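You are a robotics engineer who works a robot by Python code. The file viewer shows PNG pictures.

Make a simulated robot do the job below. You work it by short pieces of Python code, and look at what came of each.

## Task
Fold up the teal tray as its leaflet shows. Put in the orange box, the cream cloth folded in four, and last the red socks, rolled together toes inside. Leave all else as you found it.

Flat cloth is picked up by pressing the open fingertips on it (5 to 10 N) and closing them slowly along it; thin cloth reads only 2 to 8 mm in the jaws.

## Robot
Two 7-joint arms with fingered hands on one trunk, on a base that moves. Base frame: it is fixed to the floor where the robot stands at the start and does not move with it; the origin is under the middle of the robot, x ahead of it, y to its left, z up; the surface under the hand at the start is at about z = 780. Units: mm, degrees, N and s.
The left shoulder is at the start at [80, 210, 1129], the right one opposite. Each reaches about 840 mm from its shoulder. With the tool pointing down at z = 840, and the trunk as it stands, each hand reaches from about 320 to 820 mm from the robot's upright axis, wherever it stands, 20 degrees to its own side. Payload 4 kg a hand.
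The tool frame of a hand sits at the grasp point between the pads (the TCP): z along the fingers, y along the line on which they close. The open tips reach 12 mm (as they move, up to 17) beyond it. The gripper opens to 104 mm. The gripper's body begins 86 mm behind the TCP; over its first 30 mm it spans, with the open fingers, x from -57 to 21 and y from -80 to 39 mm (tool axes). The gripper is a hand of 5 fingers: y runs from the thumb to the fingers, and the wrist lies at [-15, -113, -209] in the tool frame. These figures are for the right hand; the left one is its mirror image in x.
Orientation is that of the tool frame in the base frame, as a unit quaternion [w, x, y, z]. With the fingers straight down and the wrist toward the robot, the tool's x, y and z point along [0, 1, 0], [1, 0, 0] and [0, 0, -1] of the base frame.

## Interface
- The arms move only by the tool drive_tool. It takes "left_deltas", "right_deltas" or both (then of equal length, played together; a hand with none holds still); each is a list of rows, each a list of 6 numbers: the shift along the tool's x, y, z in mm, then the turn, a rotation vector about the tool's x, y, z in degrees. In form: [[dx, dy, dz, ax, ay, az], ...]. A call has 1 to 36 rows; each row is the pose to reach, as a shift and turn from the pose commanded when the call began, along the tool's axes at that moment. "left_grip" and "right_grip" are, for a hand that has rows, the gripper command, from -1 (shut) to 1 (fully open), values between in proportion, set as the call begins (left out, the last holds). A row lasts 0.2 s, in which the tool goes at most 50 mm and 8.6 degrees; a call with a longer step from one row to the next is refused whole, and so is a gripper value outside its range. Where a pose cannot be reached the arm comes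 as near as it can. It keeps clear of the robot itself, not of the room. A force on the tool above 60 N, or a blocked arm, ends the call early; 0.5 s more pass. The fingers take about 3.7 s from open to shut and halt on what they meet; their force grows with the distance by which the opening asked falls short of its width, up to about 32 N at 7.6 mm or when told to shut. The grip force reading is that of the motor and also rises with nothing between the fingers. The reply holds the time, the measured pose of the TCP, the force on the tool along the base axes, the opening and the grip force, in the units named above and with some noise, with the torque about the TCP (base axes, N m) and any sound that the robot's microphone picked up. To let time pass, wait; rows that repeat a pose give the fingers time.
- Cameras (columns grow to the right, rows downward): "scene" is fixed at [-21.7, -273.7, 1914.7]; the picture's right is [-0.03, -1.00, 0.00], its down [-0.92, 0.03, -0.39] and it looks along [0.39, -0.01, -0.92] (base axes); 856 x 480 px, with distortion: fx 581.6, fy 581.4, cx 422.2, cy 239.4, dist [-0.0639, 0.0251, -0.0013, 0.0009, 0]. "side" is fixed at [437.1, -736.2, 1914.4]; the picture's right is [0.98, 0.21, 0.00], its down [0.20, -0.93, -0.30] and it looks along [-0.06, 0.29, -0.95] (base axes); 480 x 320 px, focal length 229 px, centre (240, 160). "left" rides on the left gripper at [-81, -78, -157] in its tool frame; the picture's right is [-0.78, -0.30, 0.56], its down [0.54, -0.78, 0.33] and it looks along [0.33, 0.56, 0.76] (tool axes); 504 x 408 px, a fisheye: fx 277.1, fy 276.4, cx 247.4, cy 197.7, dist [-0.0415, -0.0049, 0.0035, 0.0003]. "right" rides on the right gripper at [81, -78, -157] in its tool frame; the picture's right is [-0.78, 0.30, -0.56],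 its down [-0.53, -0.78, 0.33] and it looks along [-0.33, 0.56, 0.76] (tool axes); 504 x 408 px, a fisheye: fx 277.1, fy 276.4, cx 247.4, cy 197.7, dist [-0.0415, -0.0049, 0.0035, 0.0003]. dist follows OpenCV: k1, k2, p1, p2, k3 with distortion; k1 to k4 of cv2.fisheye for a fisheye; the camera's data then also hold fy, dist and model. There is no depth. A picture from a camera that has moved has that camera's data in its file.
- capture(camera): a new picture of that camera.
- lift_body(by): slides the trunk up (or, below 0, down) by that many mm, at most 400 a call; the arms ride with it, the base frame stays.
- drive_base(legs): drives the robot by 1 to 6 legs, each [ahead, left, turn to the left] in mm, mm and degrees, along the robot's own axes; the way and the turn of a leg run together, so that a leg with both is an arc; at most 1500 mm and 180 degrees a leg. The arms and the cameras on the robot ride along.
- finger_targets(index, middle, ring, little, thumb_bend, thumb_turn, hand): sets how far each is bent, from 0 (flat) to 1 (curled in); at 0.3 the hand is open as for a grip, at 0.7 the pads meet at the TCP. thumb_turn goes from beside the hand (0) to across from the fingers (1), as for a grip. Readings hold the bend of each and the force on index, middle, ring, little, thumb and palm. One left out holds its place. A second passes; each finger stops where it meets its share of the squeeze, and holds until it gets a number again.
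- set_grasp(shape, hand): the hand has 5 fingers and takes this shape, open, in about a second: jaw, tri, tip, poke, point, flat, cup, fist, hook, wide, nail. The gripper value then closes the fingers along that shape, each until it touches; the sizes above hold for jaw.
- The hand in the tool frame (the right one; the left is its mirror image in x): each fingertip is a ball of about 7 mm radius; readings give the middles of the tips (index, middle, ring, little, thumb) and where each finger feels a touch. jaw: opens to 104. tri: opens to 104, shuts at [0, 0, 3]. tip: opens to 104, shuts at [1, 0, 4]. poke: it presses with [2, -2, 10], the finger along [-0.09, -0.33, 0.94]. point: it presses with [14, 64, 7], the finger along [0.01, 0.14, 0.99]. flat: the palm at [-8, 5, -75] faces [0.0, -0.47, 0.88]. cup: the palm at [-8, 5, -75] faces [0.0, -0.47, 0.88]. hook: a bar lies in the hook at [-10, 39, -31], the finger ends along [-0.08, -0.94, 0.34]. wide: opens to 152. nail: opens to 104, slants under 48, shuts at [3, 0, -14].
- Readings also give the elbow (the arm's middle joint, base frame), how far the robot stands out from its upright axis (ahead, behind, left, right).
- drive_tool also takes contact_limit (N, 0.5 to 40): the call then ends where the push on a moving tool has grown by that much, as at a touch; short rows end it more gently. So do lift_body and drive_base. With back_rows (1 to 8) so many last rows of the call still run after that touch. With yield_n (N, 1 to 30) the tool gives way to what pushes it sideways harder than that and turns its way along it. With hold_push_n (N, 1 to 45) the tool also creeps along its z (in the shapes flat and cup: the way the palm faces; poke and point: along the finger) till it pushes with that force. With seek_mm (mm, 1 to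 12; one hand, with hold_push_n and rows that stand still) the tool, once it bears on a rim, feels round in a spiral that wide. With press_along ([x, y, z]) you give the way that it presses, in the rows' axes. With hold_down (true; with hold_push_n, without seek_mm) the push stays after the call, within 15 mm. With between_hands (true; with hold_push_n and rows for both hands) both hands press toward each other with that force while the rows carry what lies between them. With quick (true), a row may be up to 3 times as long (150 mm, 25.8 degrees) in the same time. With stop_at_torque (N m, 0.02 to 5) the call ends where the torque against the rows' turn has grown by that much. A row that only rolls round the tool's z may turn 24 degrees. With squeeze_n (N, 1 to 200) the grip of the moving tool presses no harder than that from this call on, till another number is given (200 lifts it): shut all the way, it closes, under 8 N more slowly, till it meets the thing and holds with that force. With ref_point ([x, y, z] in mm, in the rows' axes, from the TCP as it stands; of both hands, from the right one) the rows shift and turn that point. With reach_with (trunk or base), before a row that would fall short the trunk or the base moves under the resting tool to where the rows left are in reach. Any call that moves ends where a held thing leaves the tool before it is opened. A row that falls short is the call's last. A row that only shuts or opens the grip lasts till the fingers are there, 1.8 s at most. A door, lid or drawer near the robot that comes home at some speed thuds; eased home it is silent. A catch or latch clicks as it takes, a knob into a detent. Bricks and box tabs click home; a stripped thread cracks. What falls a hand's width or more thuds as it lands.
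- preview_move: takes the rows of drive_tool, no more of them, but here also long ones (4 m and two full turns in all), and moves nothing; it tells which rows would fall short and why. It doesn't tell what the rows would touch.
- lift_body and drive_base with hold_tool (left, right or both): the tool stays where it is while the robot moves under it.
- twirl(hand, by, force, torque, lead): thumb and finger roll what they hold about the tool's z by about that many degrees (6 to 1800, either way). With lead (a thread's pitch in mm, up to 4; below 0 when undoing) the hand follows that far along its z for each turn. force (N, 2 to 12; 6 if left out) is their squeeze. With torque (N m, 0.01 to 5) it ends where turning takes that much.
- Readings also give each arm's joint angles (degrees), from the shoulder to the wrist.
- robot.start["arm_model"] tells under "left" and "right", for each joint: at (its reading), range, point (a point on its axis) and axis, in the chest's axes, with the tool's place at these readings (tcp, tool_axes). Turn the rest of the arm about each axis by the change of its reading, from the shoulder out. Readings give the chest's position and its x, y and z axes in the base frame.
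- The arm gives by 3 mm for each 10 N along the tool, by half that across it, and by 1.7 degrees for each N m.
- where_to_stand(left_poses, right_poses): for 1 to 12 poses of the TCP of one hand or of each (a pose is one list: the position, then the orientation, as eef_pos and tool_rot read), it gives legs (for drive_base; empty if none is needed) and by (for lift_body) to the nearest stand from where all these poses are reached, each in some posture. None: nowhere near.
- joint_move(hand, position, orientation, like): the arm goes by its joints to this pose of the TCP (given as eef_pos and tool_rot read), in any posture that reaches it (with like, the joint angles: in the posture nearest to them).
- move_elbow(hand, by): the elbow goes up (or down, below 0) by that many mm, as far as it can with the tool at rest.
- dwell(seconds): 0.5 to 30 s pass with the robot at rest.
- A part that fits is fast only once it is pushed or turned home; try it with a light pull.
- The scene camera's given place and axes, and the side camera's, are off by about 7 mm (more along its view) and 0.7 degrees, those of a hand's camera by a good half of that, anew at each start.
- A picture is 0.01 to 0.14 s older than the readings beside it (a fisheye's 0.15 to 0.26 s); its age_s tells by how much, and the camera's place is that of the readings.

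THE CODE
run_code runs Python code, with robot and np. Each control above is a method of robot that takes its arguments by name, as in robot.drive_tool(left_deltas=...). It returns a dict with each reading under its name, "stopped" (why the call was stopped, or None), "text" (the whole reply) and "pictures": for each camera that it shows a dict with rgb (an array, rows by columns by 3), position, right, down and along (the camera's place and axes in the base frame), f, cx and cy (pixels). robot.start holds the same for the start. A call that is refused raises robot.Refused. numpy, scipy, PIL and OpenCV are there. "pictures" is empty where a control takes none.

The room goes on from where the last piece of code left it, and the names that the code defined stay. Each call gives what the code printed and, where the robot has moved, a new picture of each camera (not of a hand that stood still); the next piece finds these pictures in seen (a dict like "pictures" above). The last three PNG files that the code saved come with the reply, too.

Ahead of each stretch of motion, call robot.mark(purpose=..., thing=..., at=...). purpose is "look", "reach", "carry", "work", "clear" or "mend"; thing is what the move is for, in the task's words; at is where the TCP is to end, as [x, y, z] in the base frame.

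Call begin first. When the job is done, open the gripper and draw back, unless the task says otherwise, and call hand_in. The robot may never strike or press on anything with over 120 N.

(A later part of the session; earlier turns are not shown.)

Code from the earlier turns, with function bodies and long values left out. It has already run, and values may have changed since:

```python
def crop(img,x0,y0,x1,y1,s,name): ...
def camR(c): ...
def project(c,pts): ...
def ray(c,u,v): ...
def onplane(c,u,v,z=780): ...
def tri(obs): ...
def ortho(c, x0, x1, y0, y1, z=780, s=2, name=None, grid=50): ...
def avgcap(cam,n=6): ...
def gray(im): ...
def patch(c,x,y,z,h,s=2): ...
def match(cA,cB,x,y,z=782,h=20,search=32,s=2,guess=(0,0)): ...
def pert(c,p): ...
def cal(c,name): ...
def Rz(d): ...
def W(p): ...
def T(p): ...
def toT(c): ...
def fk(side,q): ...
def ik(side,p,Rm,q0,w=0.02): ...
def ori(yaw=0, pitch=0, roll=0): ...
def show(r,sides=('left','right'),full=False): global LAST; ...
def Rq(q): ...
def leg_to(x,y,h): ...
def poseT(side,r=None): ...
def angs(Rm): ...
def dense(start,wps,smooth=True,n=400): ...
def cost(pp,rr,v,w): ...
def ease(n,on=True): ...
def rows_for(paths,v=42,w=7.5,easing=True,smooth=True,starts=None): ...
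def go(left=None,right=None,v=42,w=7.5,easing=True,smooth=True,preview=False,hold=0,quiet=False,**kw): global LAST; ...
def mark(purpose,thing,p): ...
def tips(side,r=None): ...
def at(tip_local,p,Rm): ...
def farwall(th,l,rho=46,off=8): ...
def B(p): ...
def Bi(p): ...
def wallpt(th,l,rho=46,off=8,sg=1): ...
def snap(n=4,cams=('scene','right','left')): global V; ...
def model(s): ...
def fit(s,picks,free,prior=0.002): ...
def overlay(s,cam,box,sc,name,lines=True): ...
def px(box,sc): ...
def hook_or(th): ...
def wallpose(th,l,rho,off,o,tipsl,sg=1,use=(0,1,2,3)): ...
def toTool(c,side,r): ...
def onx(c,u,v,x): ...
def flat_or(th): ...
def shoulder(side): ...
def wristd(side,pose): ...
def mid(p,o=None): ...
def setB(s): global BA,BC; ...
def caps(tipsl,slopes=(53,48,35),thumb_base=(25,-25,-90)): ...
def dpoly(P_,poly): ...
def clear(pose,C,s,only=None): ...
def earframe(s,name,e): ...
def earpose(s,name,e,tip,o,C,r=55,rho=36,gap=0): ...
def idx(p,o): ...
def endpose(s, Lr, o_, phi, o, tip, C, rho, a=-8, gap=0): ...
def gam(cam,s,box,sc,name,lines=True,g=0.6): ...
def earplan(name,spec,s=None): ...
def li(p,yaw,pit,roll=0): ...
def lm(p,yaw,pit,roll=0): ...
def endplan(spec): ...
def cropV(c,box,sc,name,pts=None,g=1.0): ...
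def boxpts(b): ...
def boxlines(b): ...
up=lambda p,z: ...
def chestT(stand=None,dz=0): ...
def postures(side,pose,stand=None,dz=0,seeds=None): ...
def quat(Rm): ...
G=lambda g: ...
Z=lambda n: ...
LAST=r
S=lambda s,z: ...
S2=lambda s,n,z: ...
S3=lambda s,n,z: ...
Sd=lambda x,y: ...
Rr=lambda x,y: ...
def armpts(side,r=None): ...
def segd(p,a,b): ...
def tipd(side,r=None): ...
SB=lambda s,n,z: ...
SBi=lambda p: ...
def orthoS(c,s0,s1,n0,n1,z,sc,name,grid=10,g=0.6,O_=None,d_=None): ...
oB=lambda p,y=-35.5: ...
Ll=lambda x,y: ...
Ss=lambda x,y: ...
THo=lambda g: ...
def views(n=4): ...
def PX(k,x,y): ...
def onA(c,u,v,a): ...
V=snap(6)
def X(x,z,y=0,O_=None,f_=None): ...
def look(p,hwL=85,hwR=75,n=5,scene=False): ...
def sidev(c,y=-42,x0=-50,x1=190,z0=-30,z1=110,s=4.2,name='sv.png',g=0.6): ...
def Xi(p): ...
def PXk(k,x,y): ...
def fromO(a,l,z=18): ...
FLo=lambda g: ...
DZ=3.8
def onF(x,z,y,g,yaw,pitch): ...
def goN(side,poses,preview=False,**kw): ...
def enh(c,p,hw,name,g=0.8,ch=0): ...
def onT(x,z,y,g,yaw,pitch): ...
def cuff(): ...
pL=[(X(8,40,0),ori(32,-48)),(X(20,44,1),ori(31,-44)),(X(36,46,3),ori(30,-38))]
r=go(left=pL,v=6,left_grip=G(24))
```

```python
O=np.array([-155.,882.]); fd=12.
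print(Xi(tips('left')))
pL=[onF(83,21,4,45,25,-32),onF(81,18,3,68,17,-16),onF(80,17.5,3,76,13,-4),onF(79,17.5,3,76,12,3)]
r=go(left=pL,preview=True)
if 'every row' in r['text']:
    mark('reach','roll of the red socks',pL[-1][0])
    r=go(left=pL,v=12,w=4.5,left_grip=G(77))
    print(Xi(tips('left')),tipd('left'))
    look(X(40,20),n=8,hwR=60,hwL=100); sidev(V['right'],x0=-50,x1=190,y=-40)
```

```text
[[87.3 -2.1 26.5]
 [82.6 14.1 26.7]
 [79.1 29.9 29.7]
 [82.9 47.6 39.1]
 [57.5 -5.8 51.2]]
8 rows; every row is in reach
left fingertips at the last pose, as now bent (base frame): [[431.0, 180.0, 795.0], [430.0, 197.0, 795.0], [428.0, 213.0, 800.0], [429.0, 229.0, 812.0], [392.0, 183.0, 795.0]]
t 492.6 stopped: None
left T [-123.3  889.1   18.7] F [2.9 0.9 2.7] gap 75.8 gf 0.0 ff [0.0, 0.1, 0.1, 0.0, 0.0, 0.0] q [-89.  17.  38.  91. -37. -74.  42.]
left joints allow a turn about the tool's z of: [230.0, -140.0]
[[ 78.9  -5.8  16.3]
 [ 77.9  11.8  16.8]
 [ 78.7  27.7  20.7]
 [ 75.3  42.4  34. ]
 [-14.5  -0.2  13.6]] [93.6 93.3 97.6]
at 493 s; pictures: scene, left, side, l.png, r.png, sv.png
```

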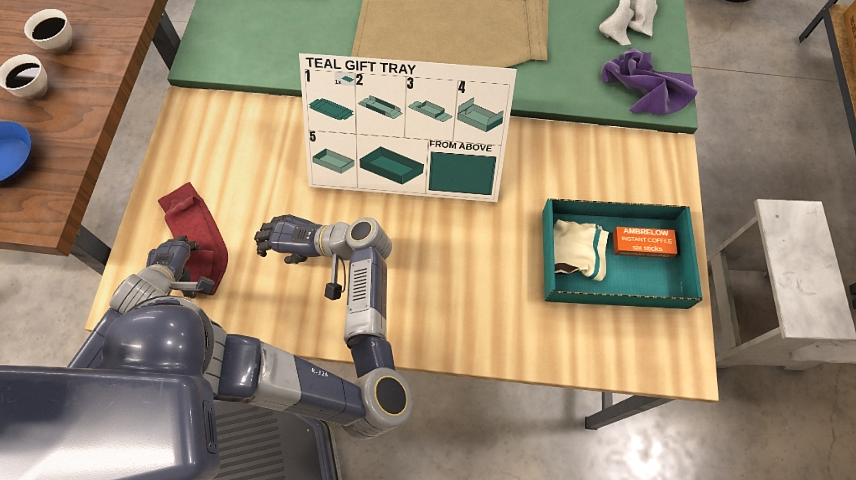

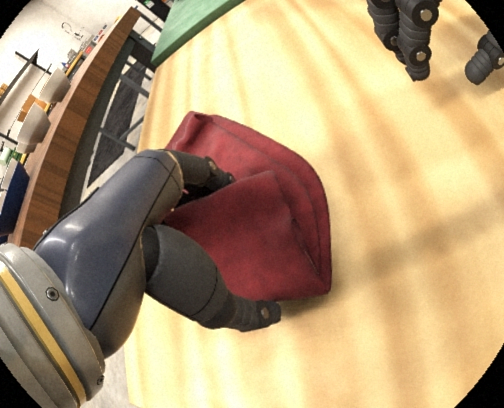

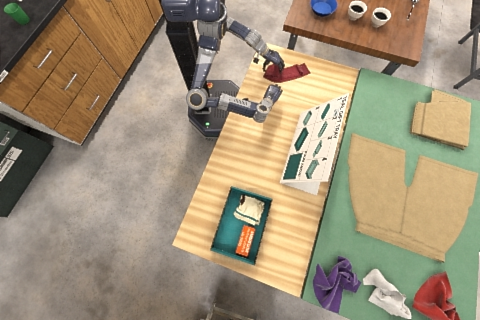

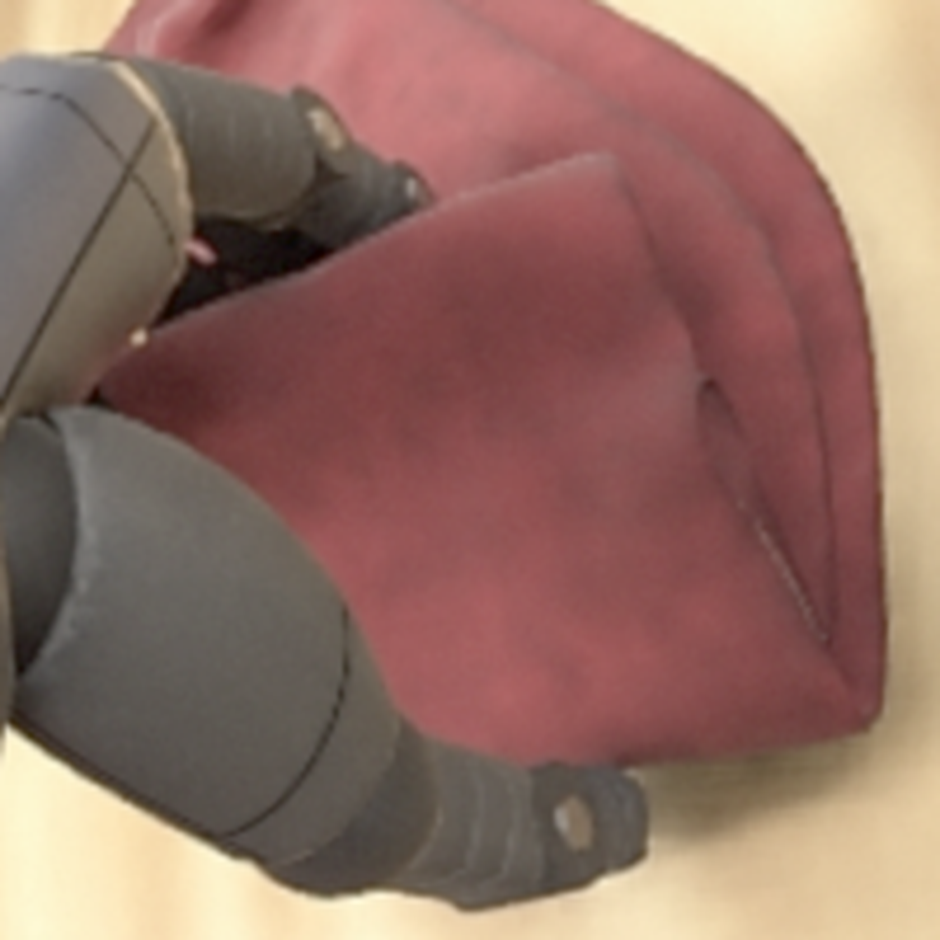

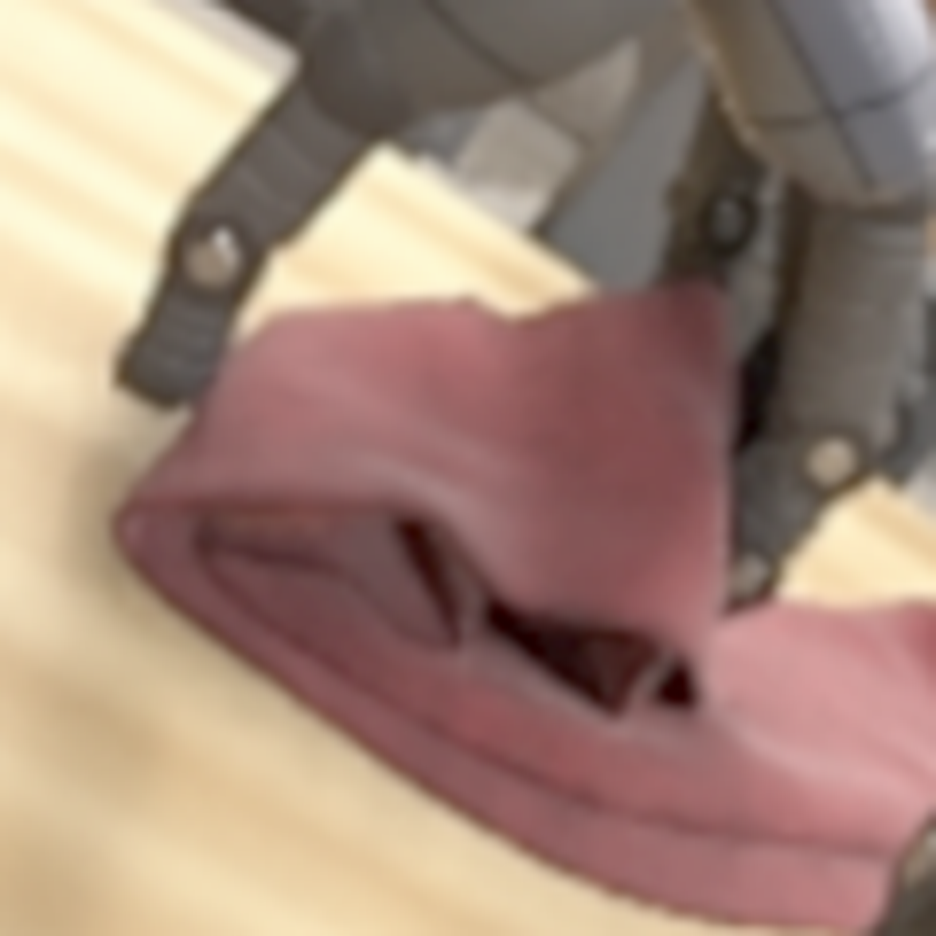

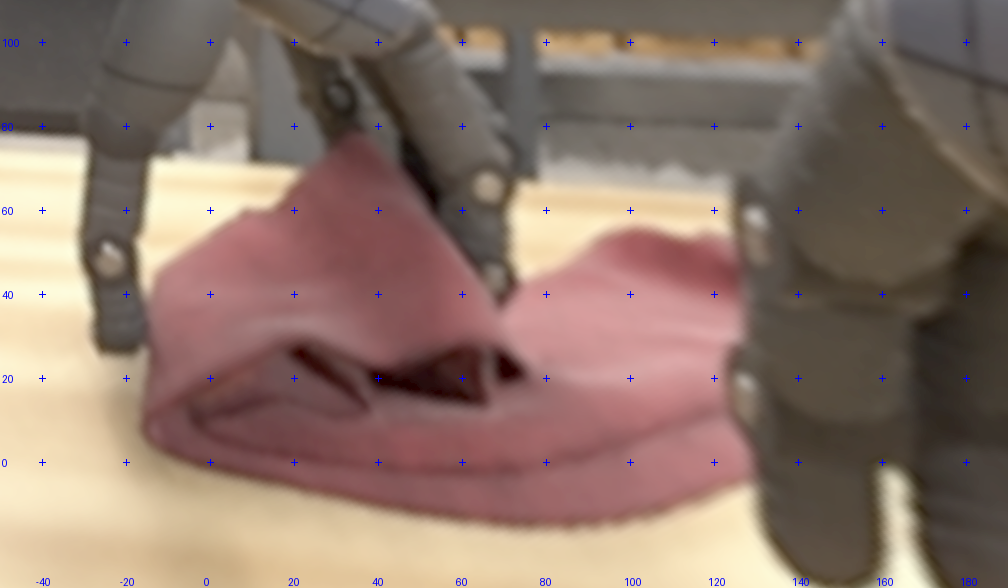

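```python
mark('work','roll of the red socks',X(22,20,3))
gs=np.linspace(76,44,7)[1:]
ps=[onF(x,17.5,3,g,y_,3) for g,x,y_ in zip(gs,[74,69,64,59,55,51],np.linspace(12,15,6))]
r=goN('left',ps,left_grip=G(46))
print(Xi(tips('left')),tipd('left'))
look(X(25,20),n=8,hwR=60,hwL=100); sidev(V['right'],x0=-50,x1=190,y=-40); print(cuff())
```

```text
t 494.3 stopped: None
left T [-133.7  884.8   19.7] F [1.6 2.4 2.9] gap 31.5 gf 1.2 ff [0.1, 0.0, 0.1, 0.0, 0.1, 0.1] q [-89.  17.  35.  91. -39. -78.  47.]
left joints allow a turn about the tool's z of: [230.0, -140.0]
[[42.9 -6.  17.2]
 [43.6 10.5 16.8]
 [38.  26.3 21.8]
 [38.8 41.8 33.2]
 [ 0.4 -3.4 16.6]] [42.6 45.4 48.2]
92.0
at 496 s; pictures: scene, left, side, l.png, r.png, sv.png
```

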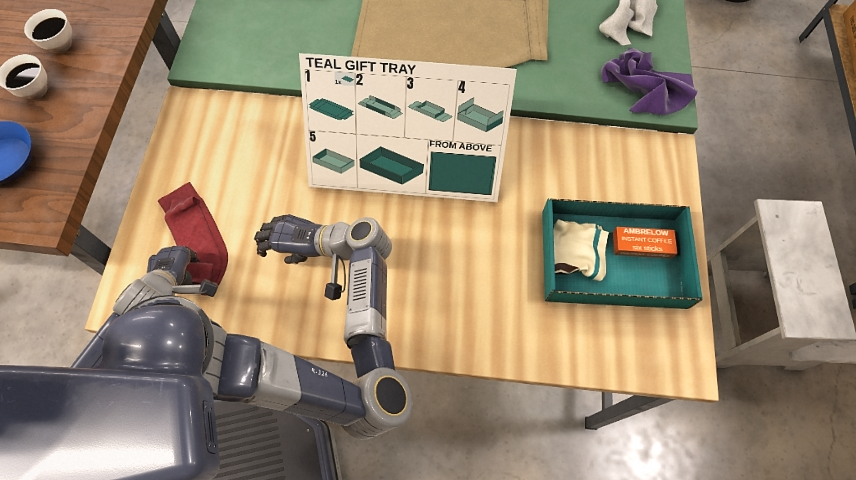

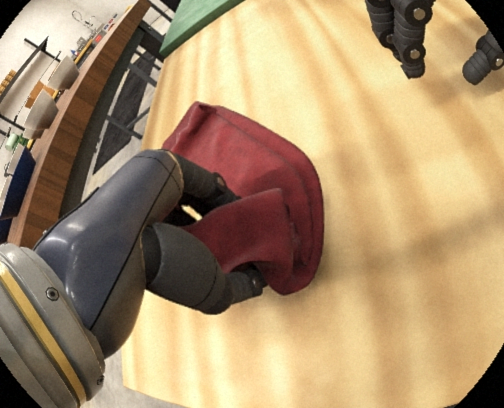

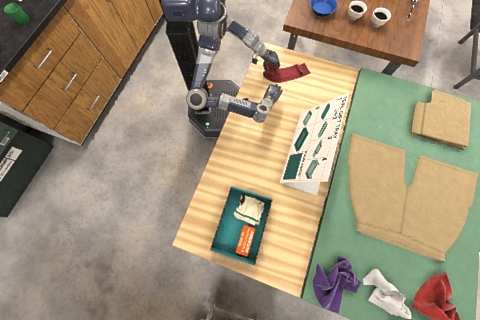

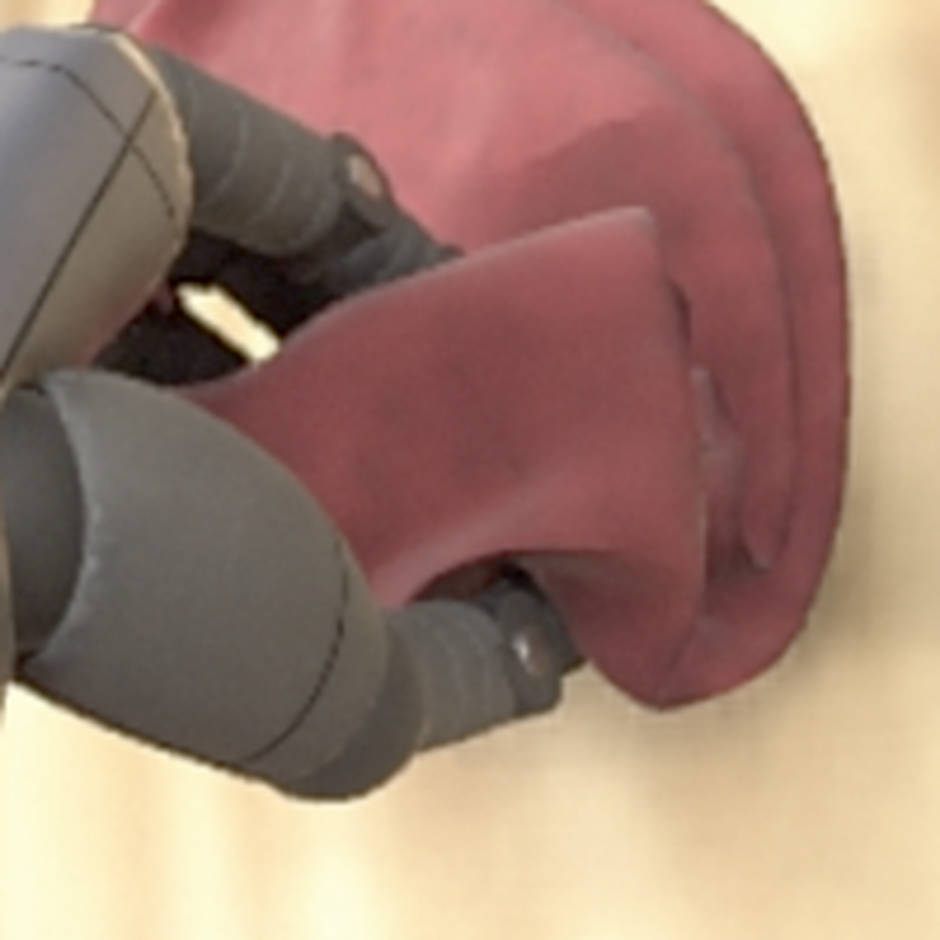

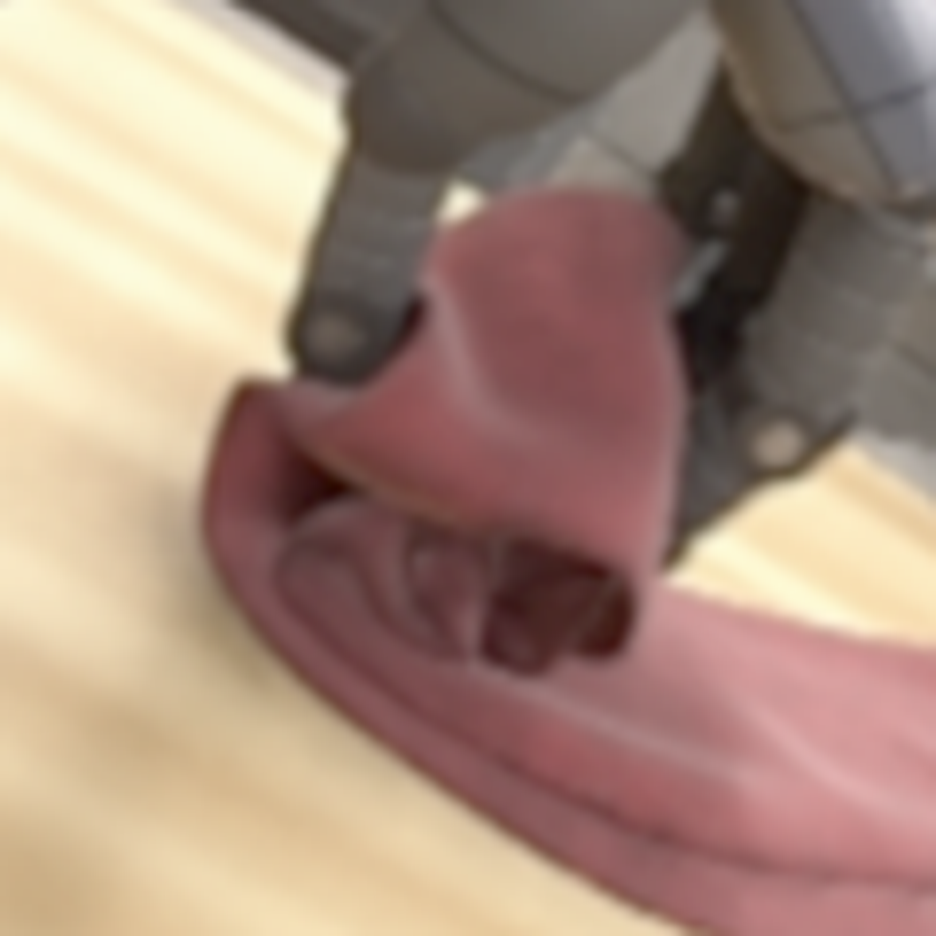

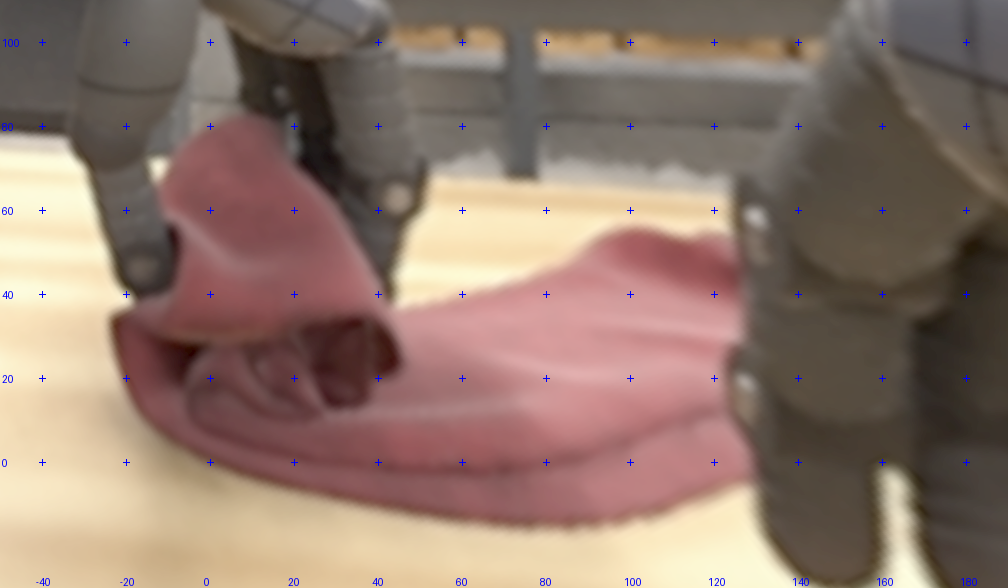

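```python
FLm=np.array(LAST['left_fingertips'])[:2].mean(0); print(FLm, LAST['left_fingertips'][4])
def onL(loc,x,z,y,yaw,pitch): return at(loc,X(x,z+DZ,y),ori(yaw,pitch))
pL=[onL(FLm,45,19,2,16,-12),onL(FLm,48,20,2,17,-27),onL(FLm,52,20.5,3,18,-42)]
mark('work','roll of the red socks',pL[-1][0])
r=go(left=pL,v=14,w=6)
print(Xi(tips('left')),tipd('left'))
look(X(35,25),n=8,hwR=60,hwL=100); sidev(V['right'],x0=-50,x1=190,y=-40); print(cuff())
```

```text
[ 2.8  21.85  3.7 ] [-0.7, -21.2, 2.1]
t 498.3 stopped: None
left T [-117.1  888.2   37.7] F [-2.8 -4.2  2.8] gap 16.8 gf 0.6 ff [0.0, 0.1, 0.0, 0.0, 0.1, 0.0] q [ -62.   48.   42.   61.  -29. -103.   24.]
left joints allow a turn about the tool's z of: [110.0, -60.0]
[[45.7 -7.8 25.5]
 [45.1 10.3 25.4]
 [42.  26.2 31.3]
 [49.6 42.6 40.2]
 [24.5 -3.5 45.9]] [29.8 32.2 37.5]
87.0
at 498 s; pictures: scene, left, side, l.png, r.png, sv.png
```

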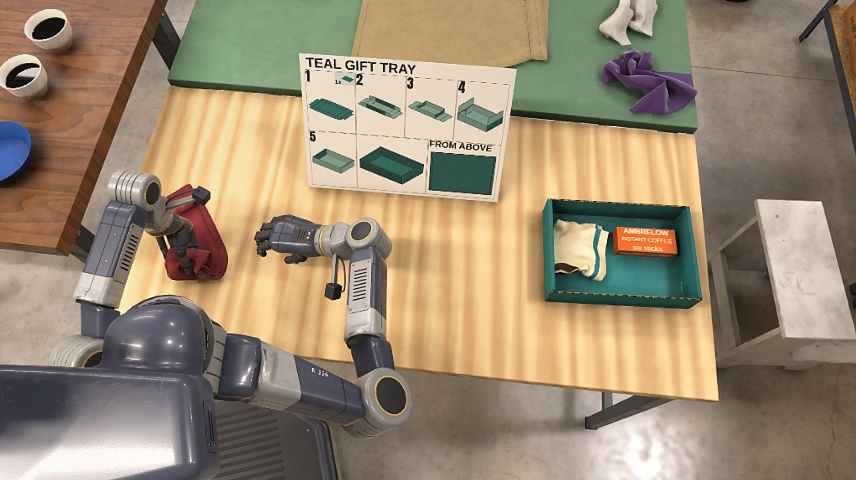

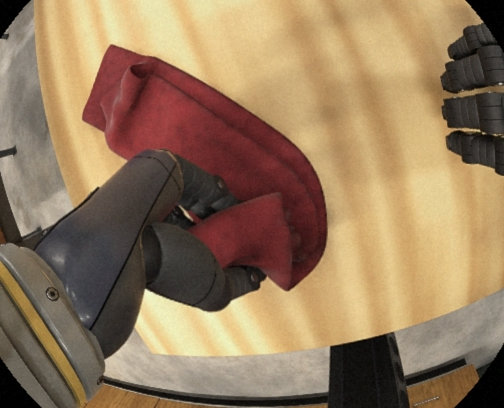

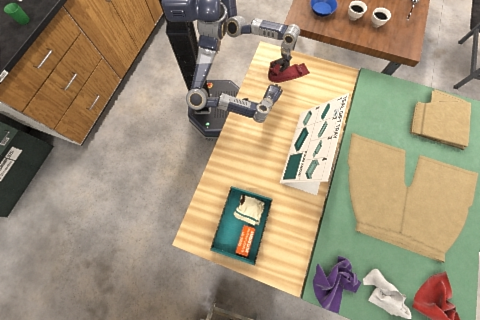

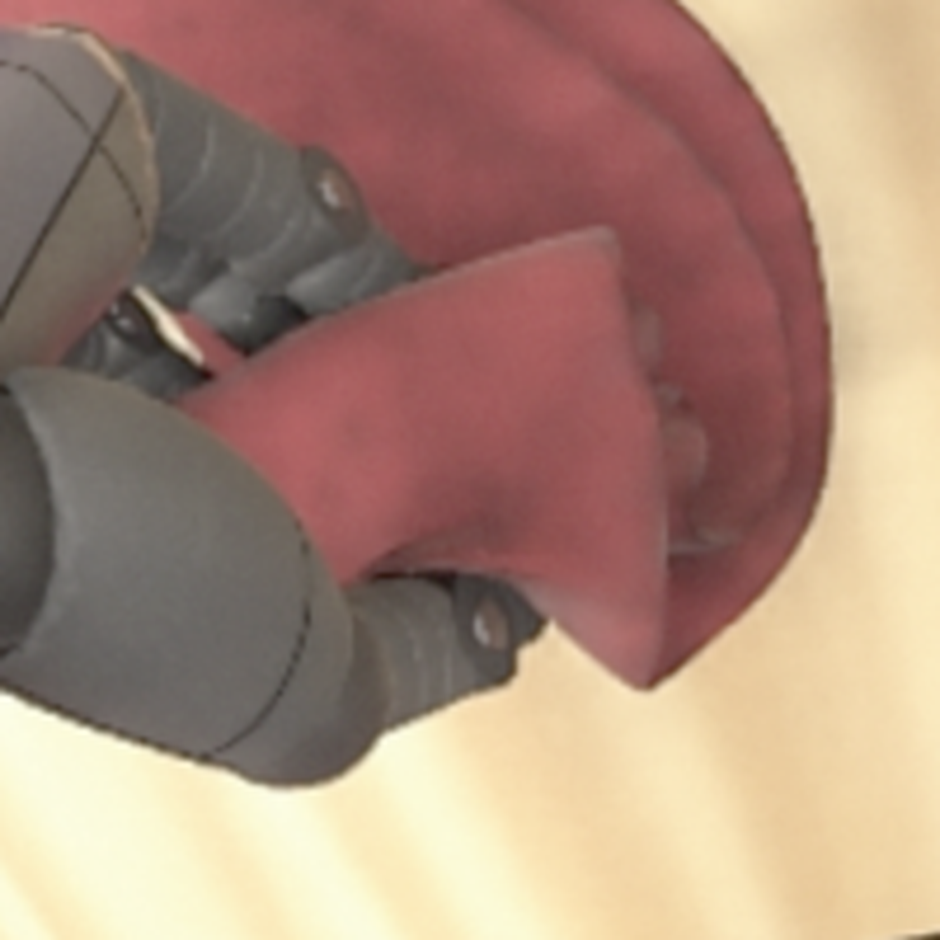

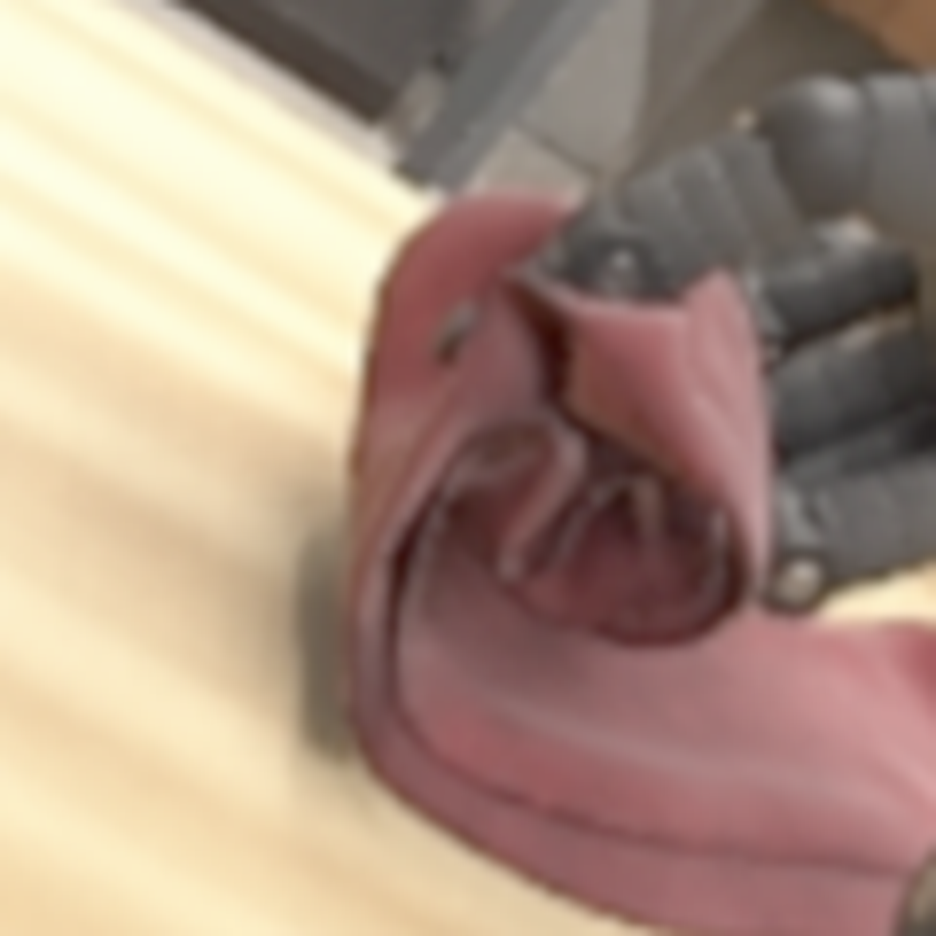

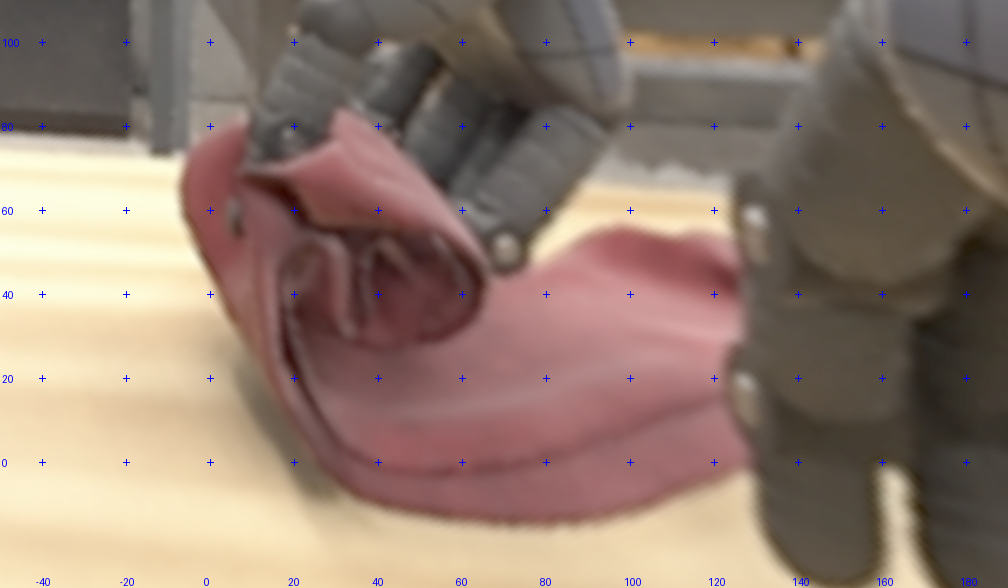

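```python
FLm=np.array(LAST['left_fingertips'])[:2].mean(0)
mark('work','roll of the red socks',X(58,28,3))
r=go(left=[onL(FLm,51,22,3,19,-49),onL(FLm,54,18.5,3,20,-48)],v=6,w=4)
print(Xi(tips('left')),tipd('left'))
gs=[20,25,30,35,38,38]
ps=[onT(x,z,-2,g,y_,p) for g,x,z,p,y_ in zip(gs,[37,38,39,41,43,46],[40,38,37,36,35,35],[-41,-33,-27,-22,-19,-18],np.linspace(20,22,6))]
r=goN('left',ps,left_grip=G(38))
print(Xi(tips('left')),tipd('left'))
look(X(55,25),n=8,hwR=60,hwL=100); sidev(V['right'],x0=-50,x1=190,y=-40); print(cuff())
```

```text
t 499.3 stopped: None
left T [-107.8  891.4   30.7] F [-2.5 -2.9  7.5] gap 16.1 gf 0.2 ff [0.1, 0.0, 0.0, 0.0, 0.0, 0.0] q [ -56.   52.   43.   50.  -28. -103.   25.]
left joints allow a turn about the tool's z of: [90.0, -40.0]
[[54.4 -6.5 17.9]
 [53.  11.6 17.6]
 [49.9 27.5 23.6]
 [57.7 44.3 31.3]
 [35.3 -2.7 40.4]] [29.8 32.2 37.5]
t 500.9 stopped: None
left T [-85.1 898.8  28.6] F [-2.8 -1.6  2.1] gap 37.5 gf 0.2 ff [0.0, 0.1, 0.1, 0.0, 0.1, 0.0] q [-70.  38.  39.  74. -34. -88.  33.]
left joints allow a turn about the tool's z of: [140.0, -80.0]
[[95.5 -0.2 16.2]
 [93.8 16.5 16.8]
 [91.7 33.3 20.5]
 [94.8 49.7 31.4]
 [45.4 -2.8 34.9]] [53.5 55.2 60.5]
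90.5
at 501 s; pictures: scene, left, side, l.png, r.png, sv.png
```

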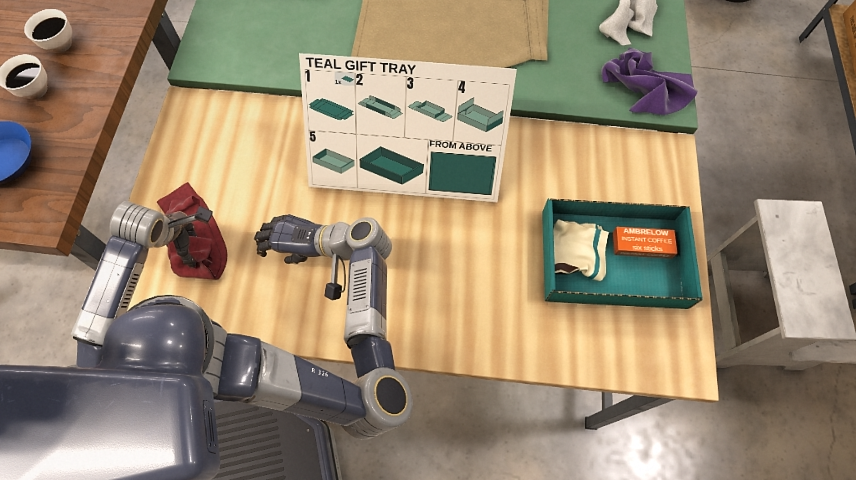

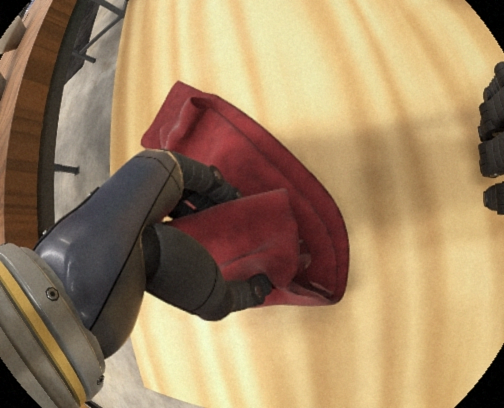

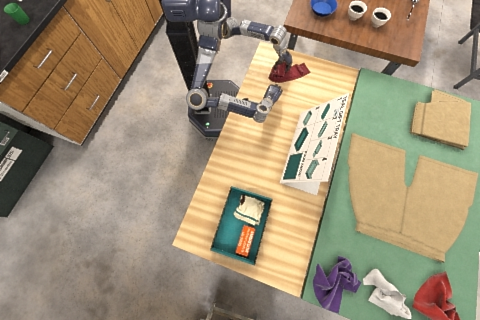

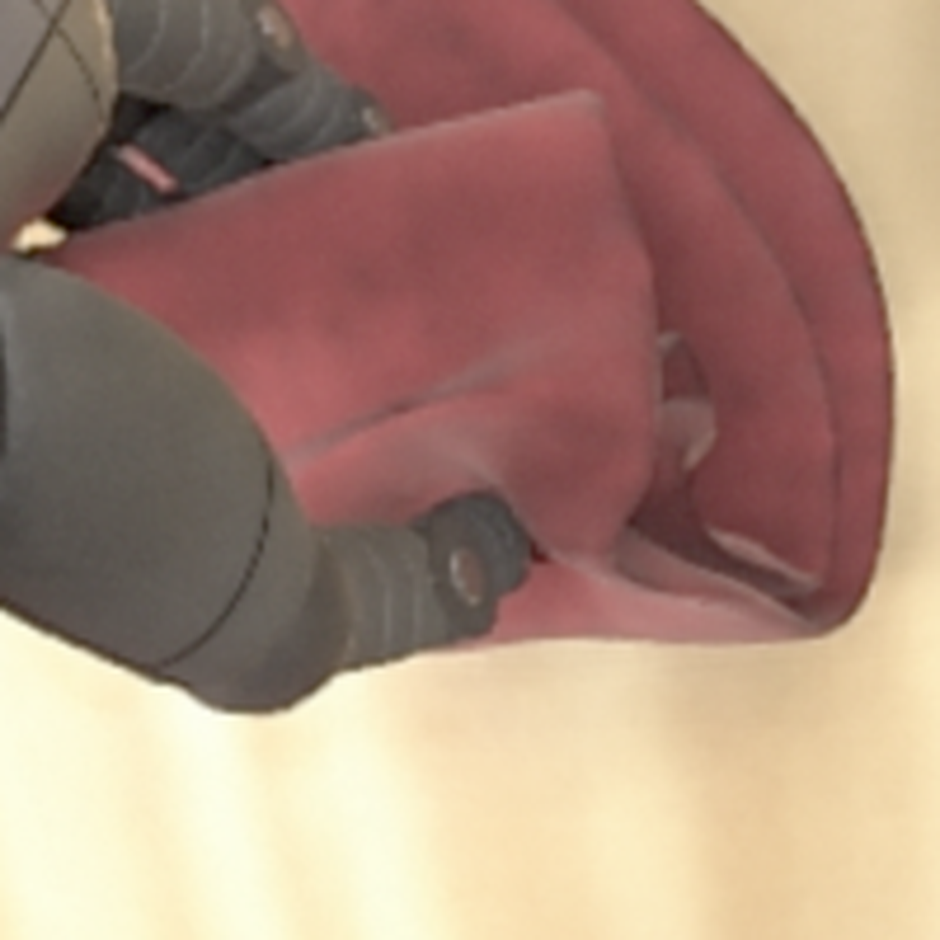

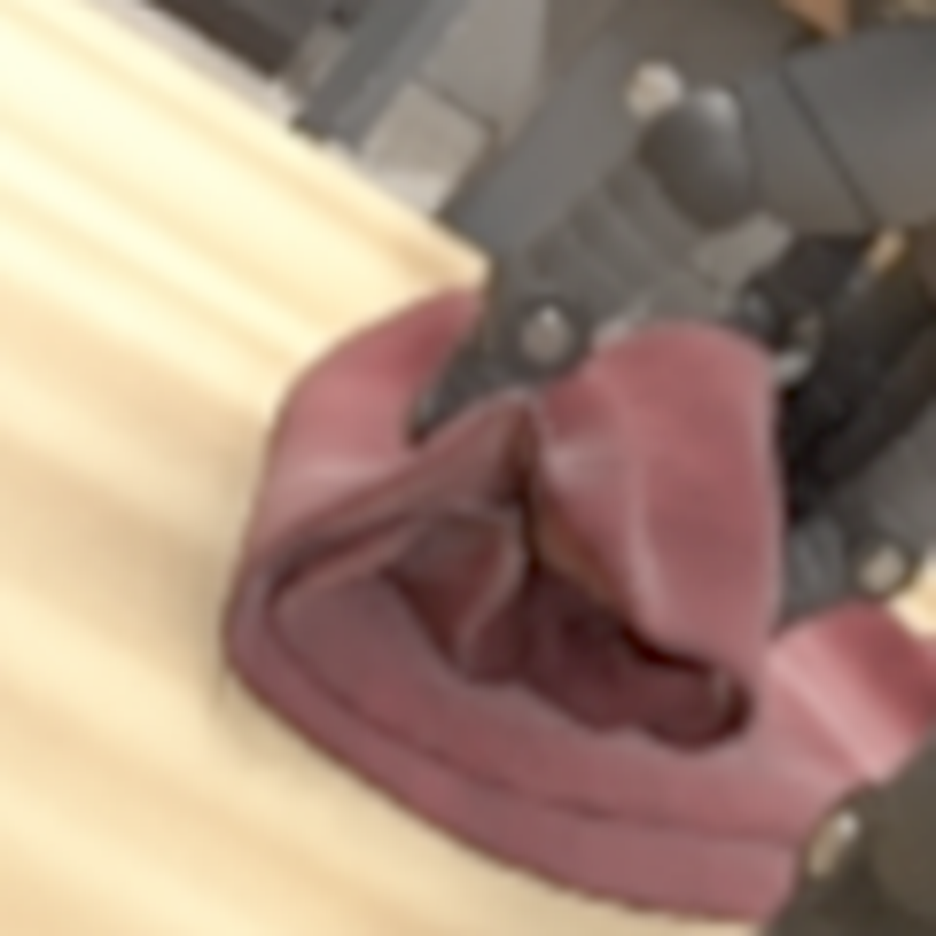

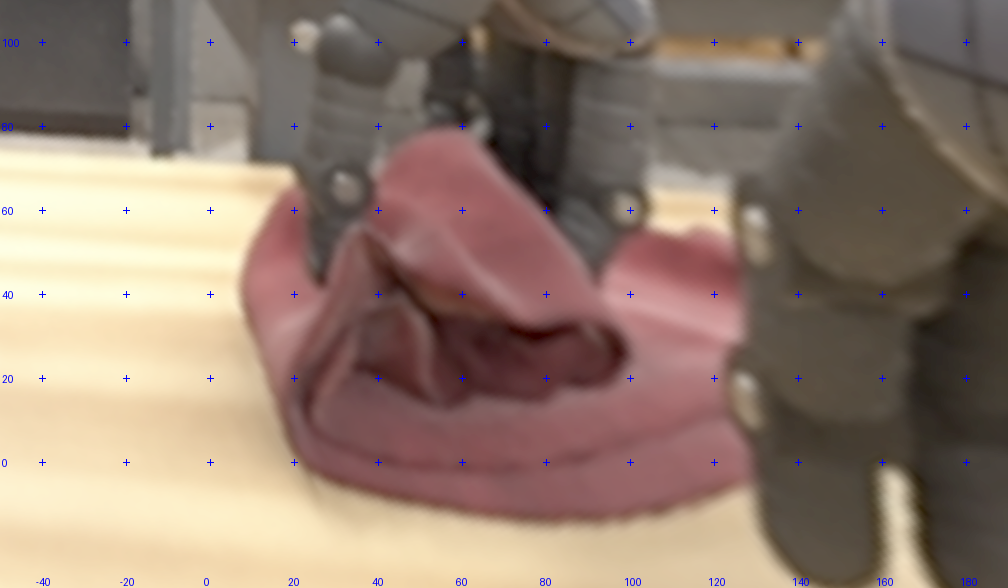

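```python
snap(30)
print(enh(V['right'],X(60,25,-35),42,'r.png',g=0.7))
ortho(V['scene'],-200,130,800,1040,z=15,s=3,name='o2.png',grid=50)
ortho(V['left'],-200,130,800,1040,z=15,s=3,name='o.png',grid=50)
```

```text
(171, 123, 11)
at 501 s; pictures: r.png, o2.png, o.png
```

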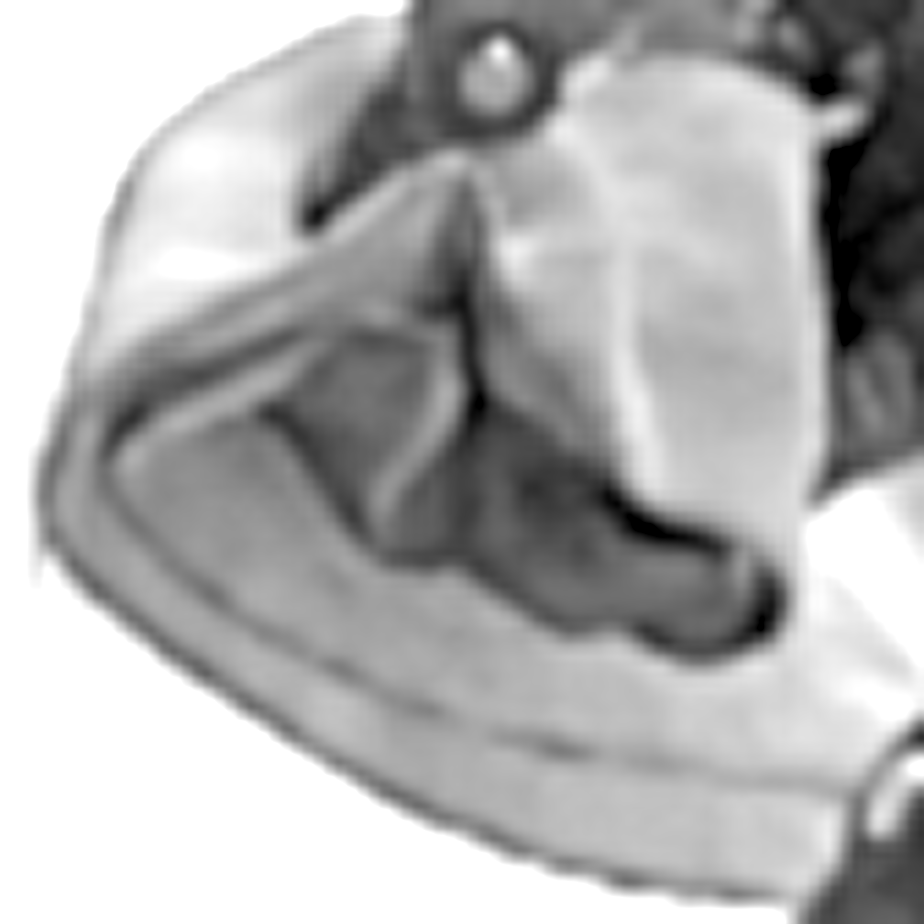

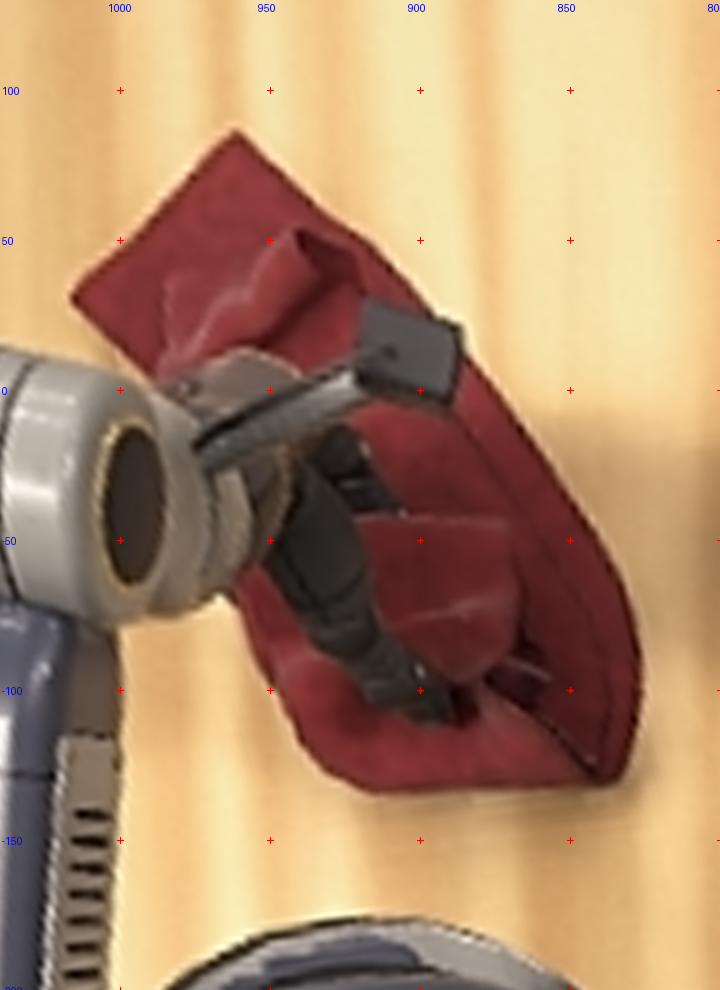

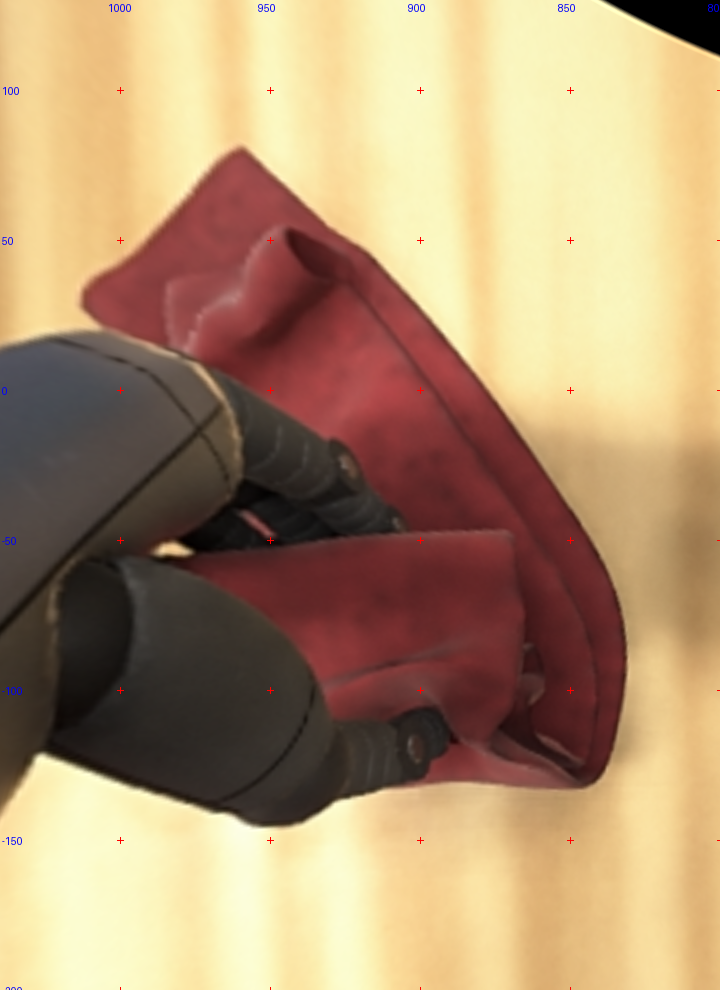

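```python
print(np.round(tips('left')))
O=np.array([-62.,909.]); fd=26.
pL=[onF(1,18,0,50,23,-27),onF(1,17.5,0,70,25,-20),onF(2,17.5,0,77,26,-6),onF(2,17.5,0,77,26,4)]
r=go(left=pL,preview=True)
if 'every row' in r['text']:
    mark('reach','roll of the red socks',pL[-1][0])
    r=go(left=pL,v=12,w=4.5,left_grip=G(78))
    print(Xi(tips('left')),tipd('left'))
    look(X(-40,20),n=8,hwR=60,hwL=110)
```

```text
[[ -62.  902.   16.]
 [ -67.  918.   17.]
 [ -72.  934.   21.]
 [ -73.  950.   31.]
 [-110.  889.   35.]]
7 rows; every row is in reach
left fingertips at the last pose, as now bent (base frame): [[460.0, 182.0, 795.0], [454.0, 198.0, 795.0], [449.0, 213.0, 800.0], [445.0, 228.0, 812.0], [407.0, 171.0, 793.0]]
t 504.0 stopped: None
left T [-100.9  885.9   17.8] F [-1.4  1.5  4.2] gap 77.8 gf 0.1 ff [0.1, 0.0, 0.0, 0.0, 0.0, 0.1] q [-83.  24.  32.  81. -47. -79.  56.]
left joints allow a turn about the tool's z of: [220.0, -120.0]
[[  1.7  -9.3  17.1]
 [  0.9   7.3  17.7]
 [  0.7  24.1  20.5]
 [ -0.   37.8  34.5]
 [-91.8  -4.4  11.7]] [93.8 93.6 97.2]
at 504 s; pictures: scene, left, side, l.png, r.png
```

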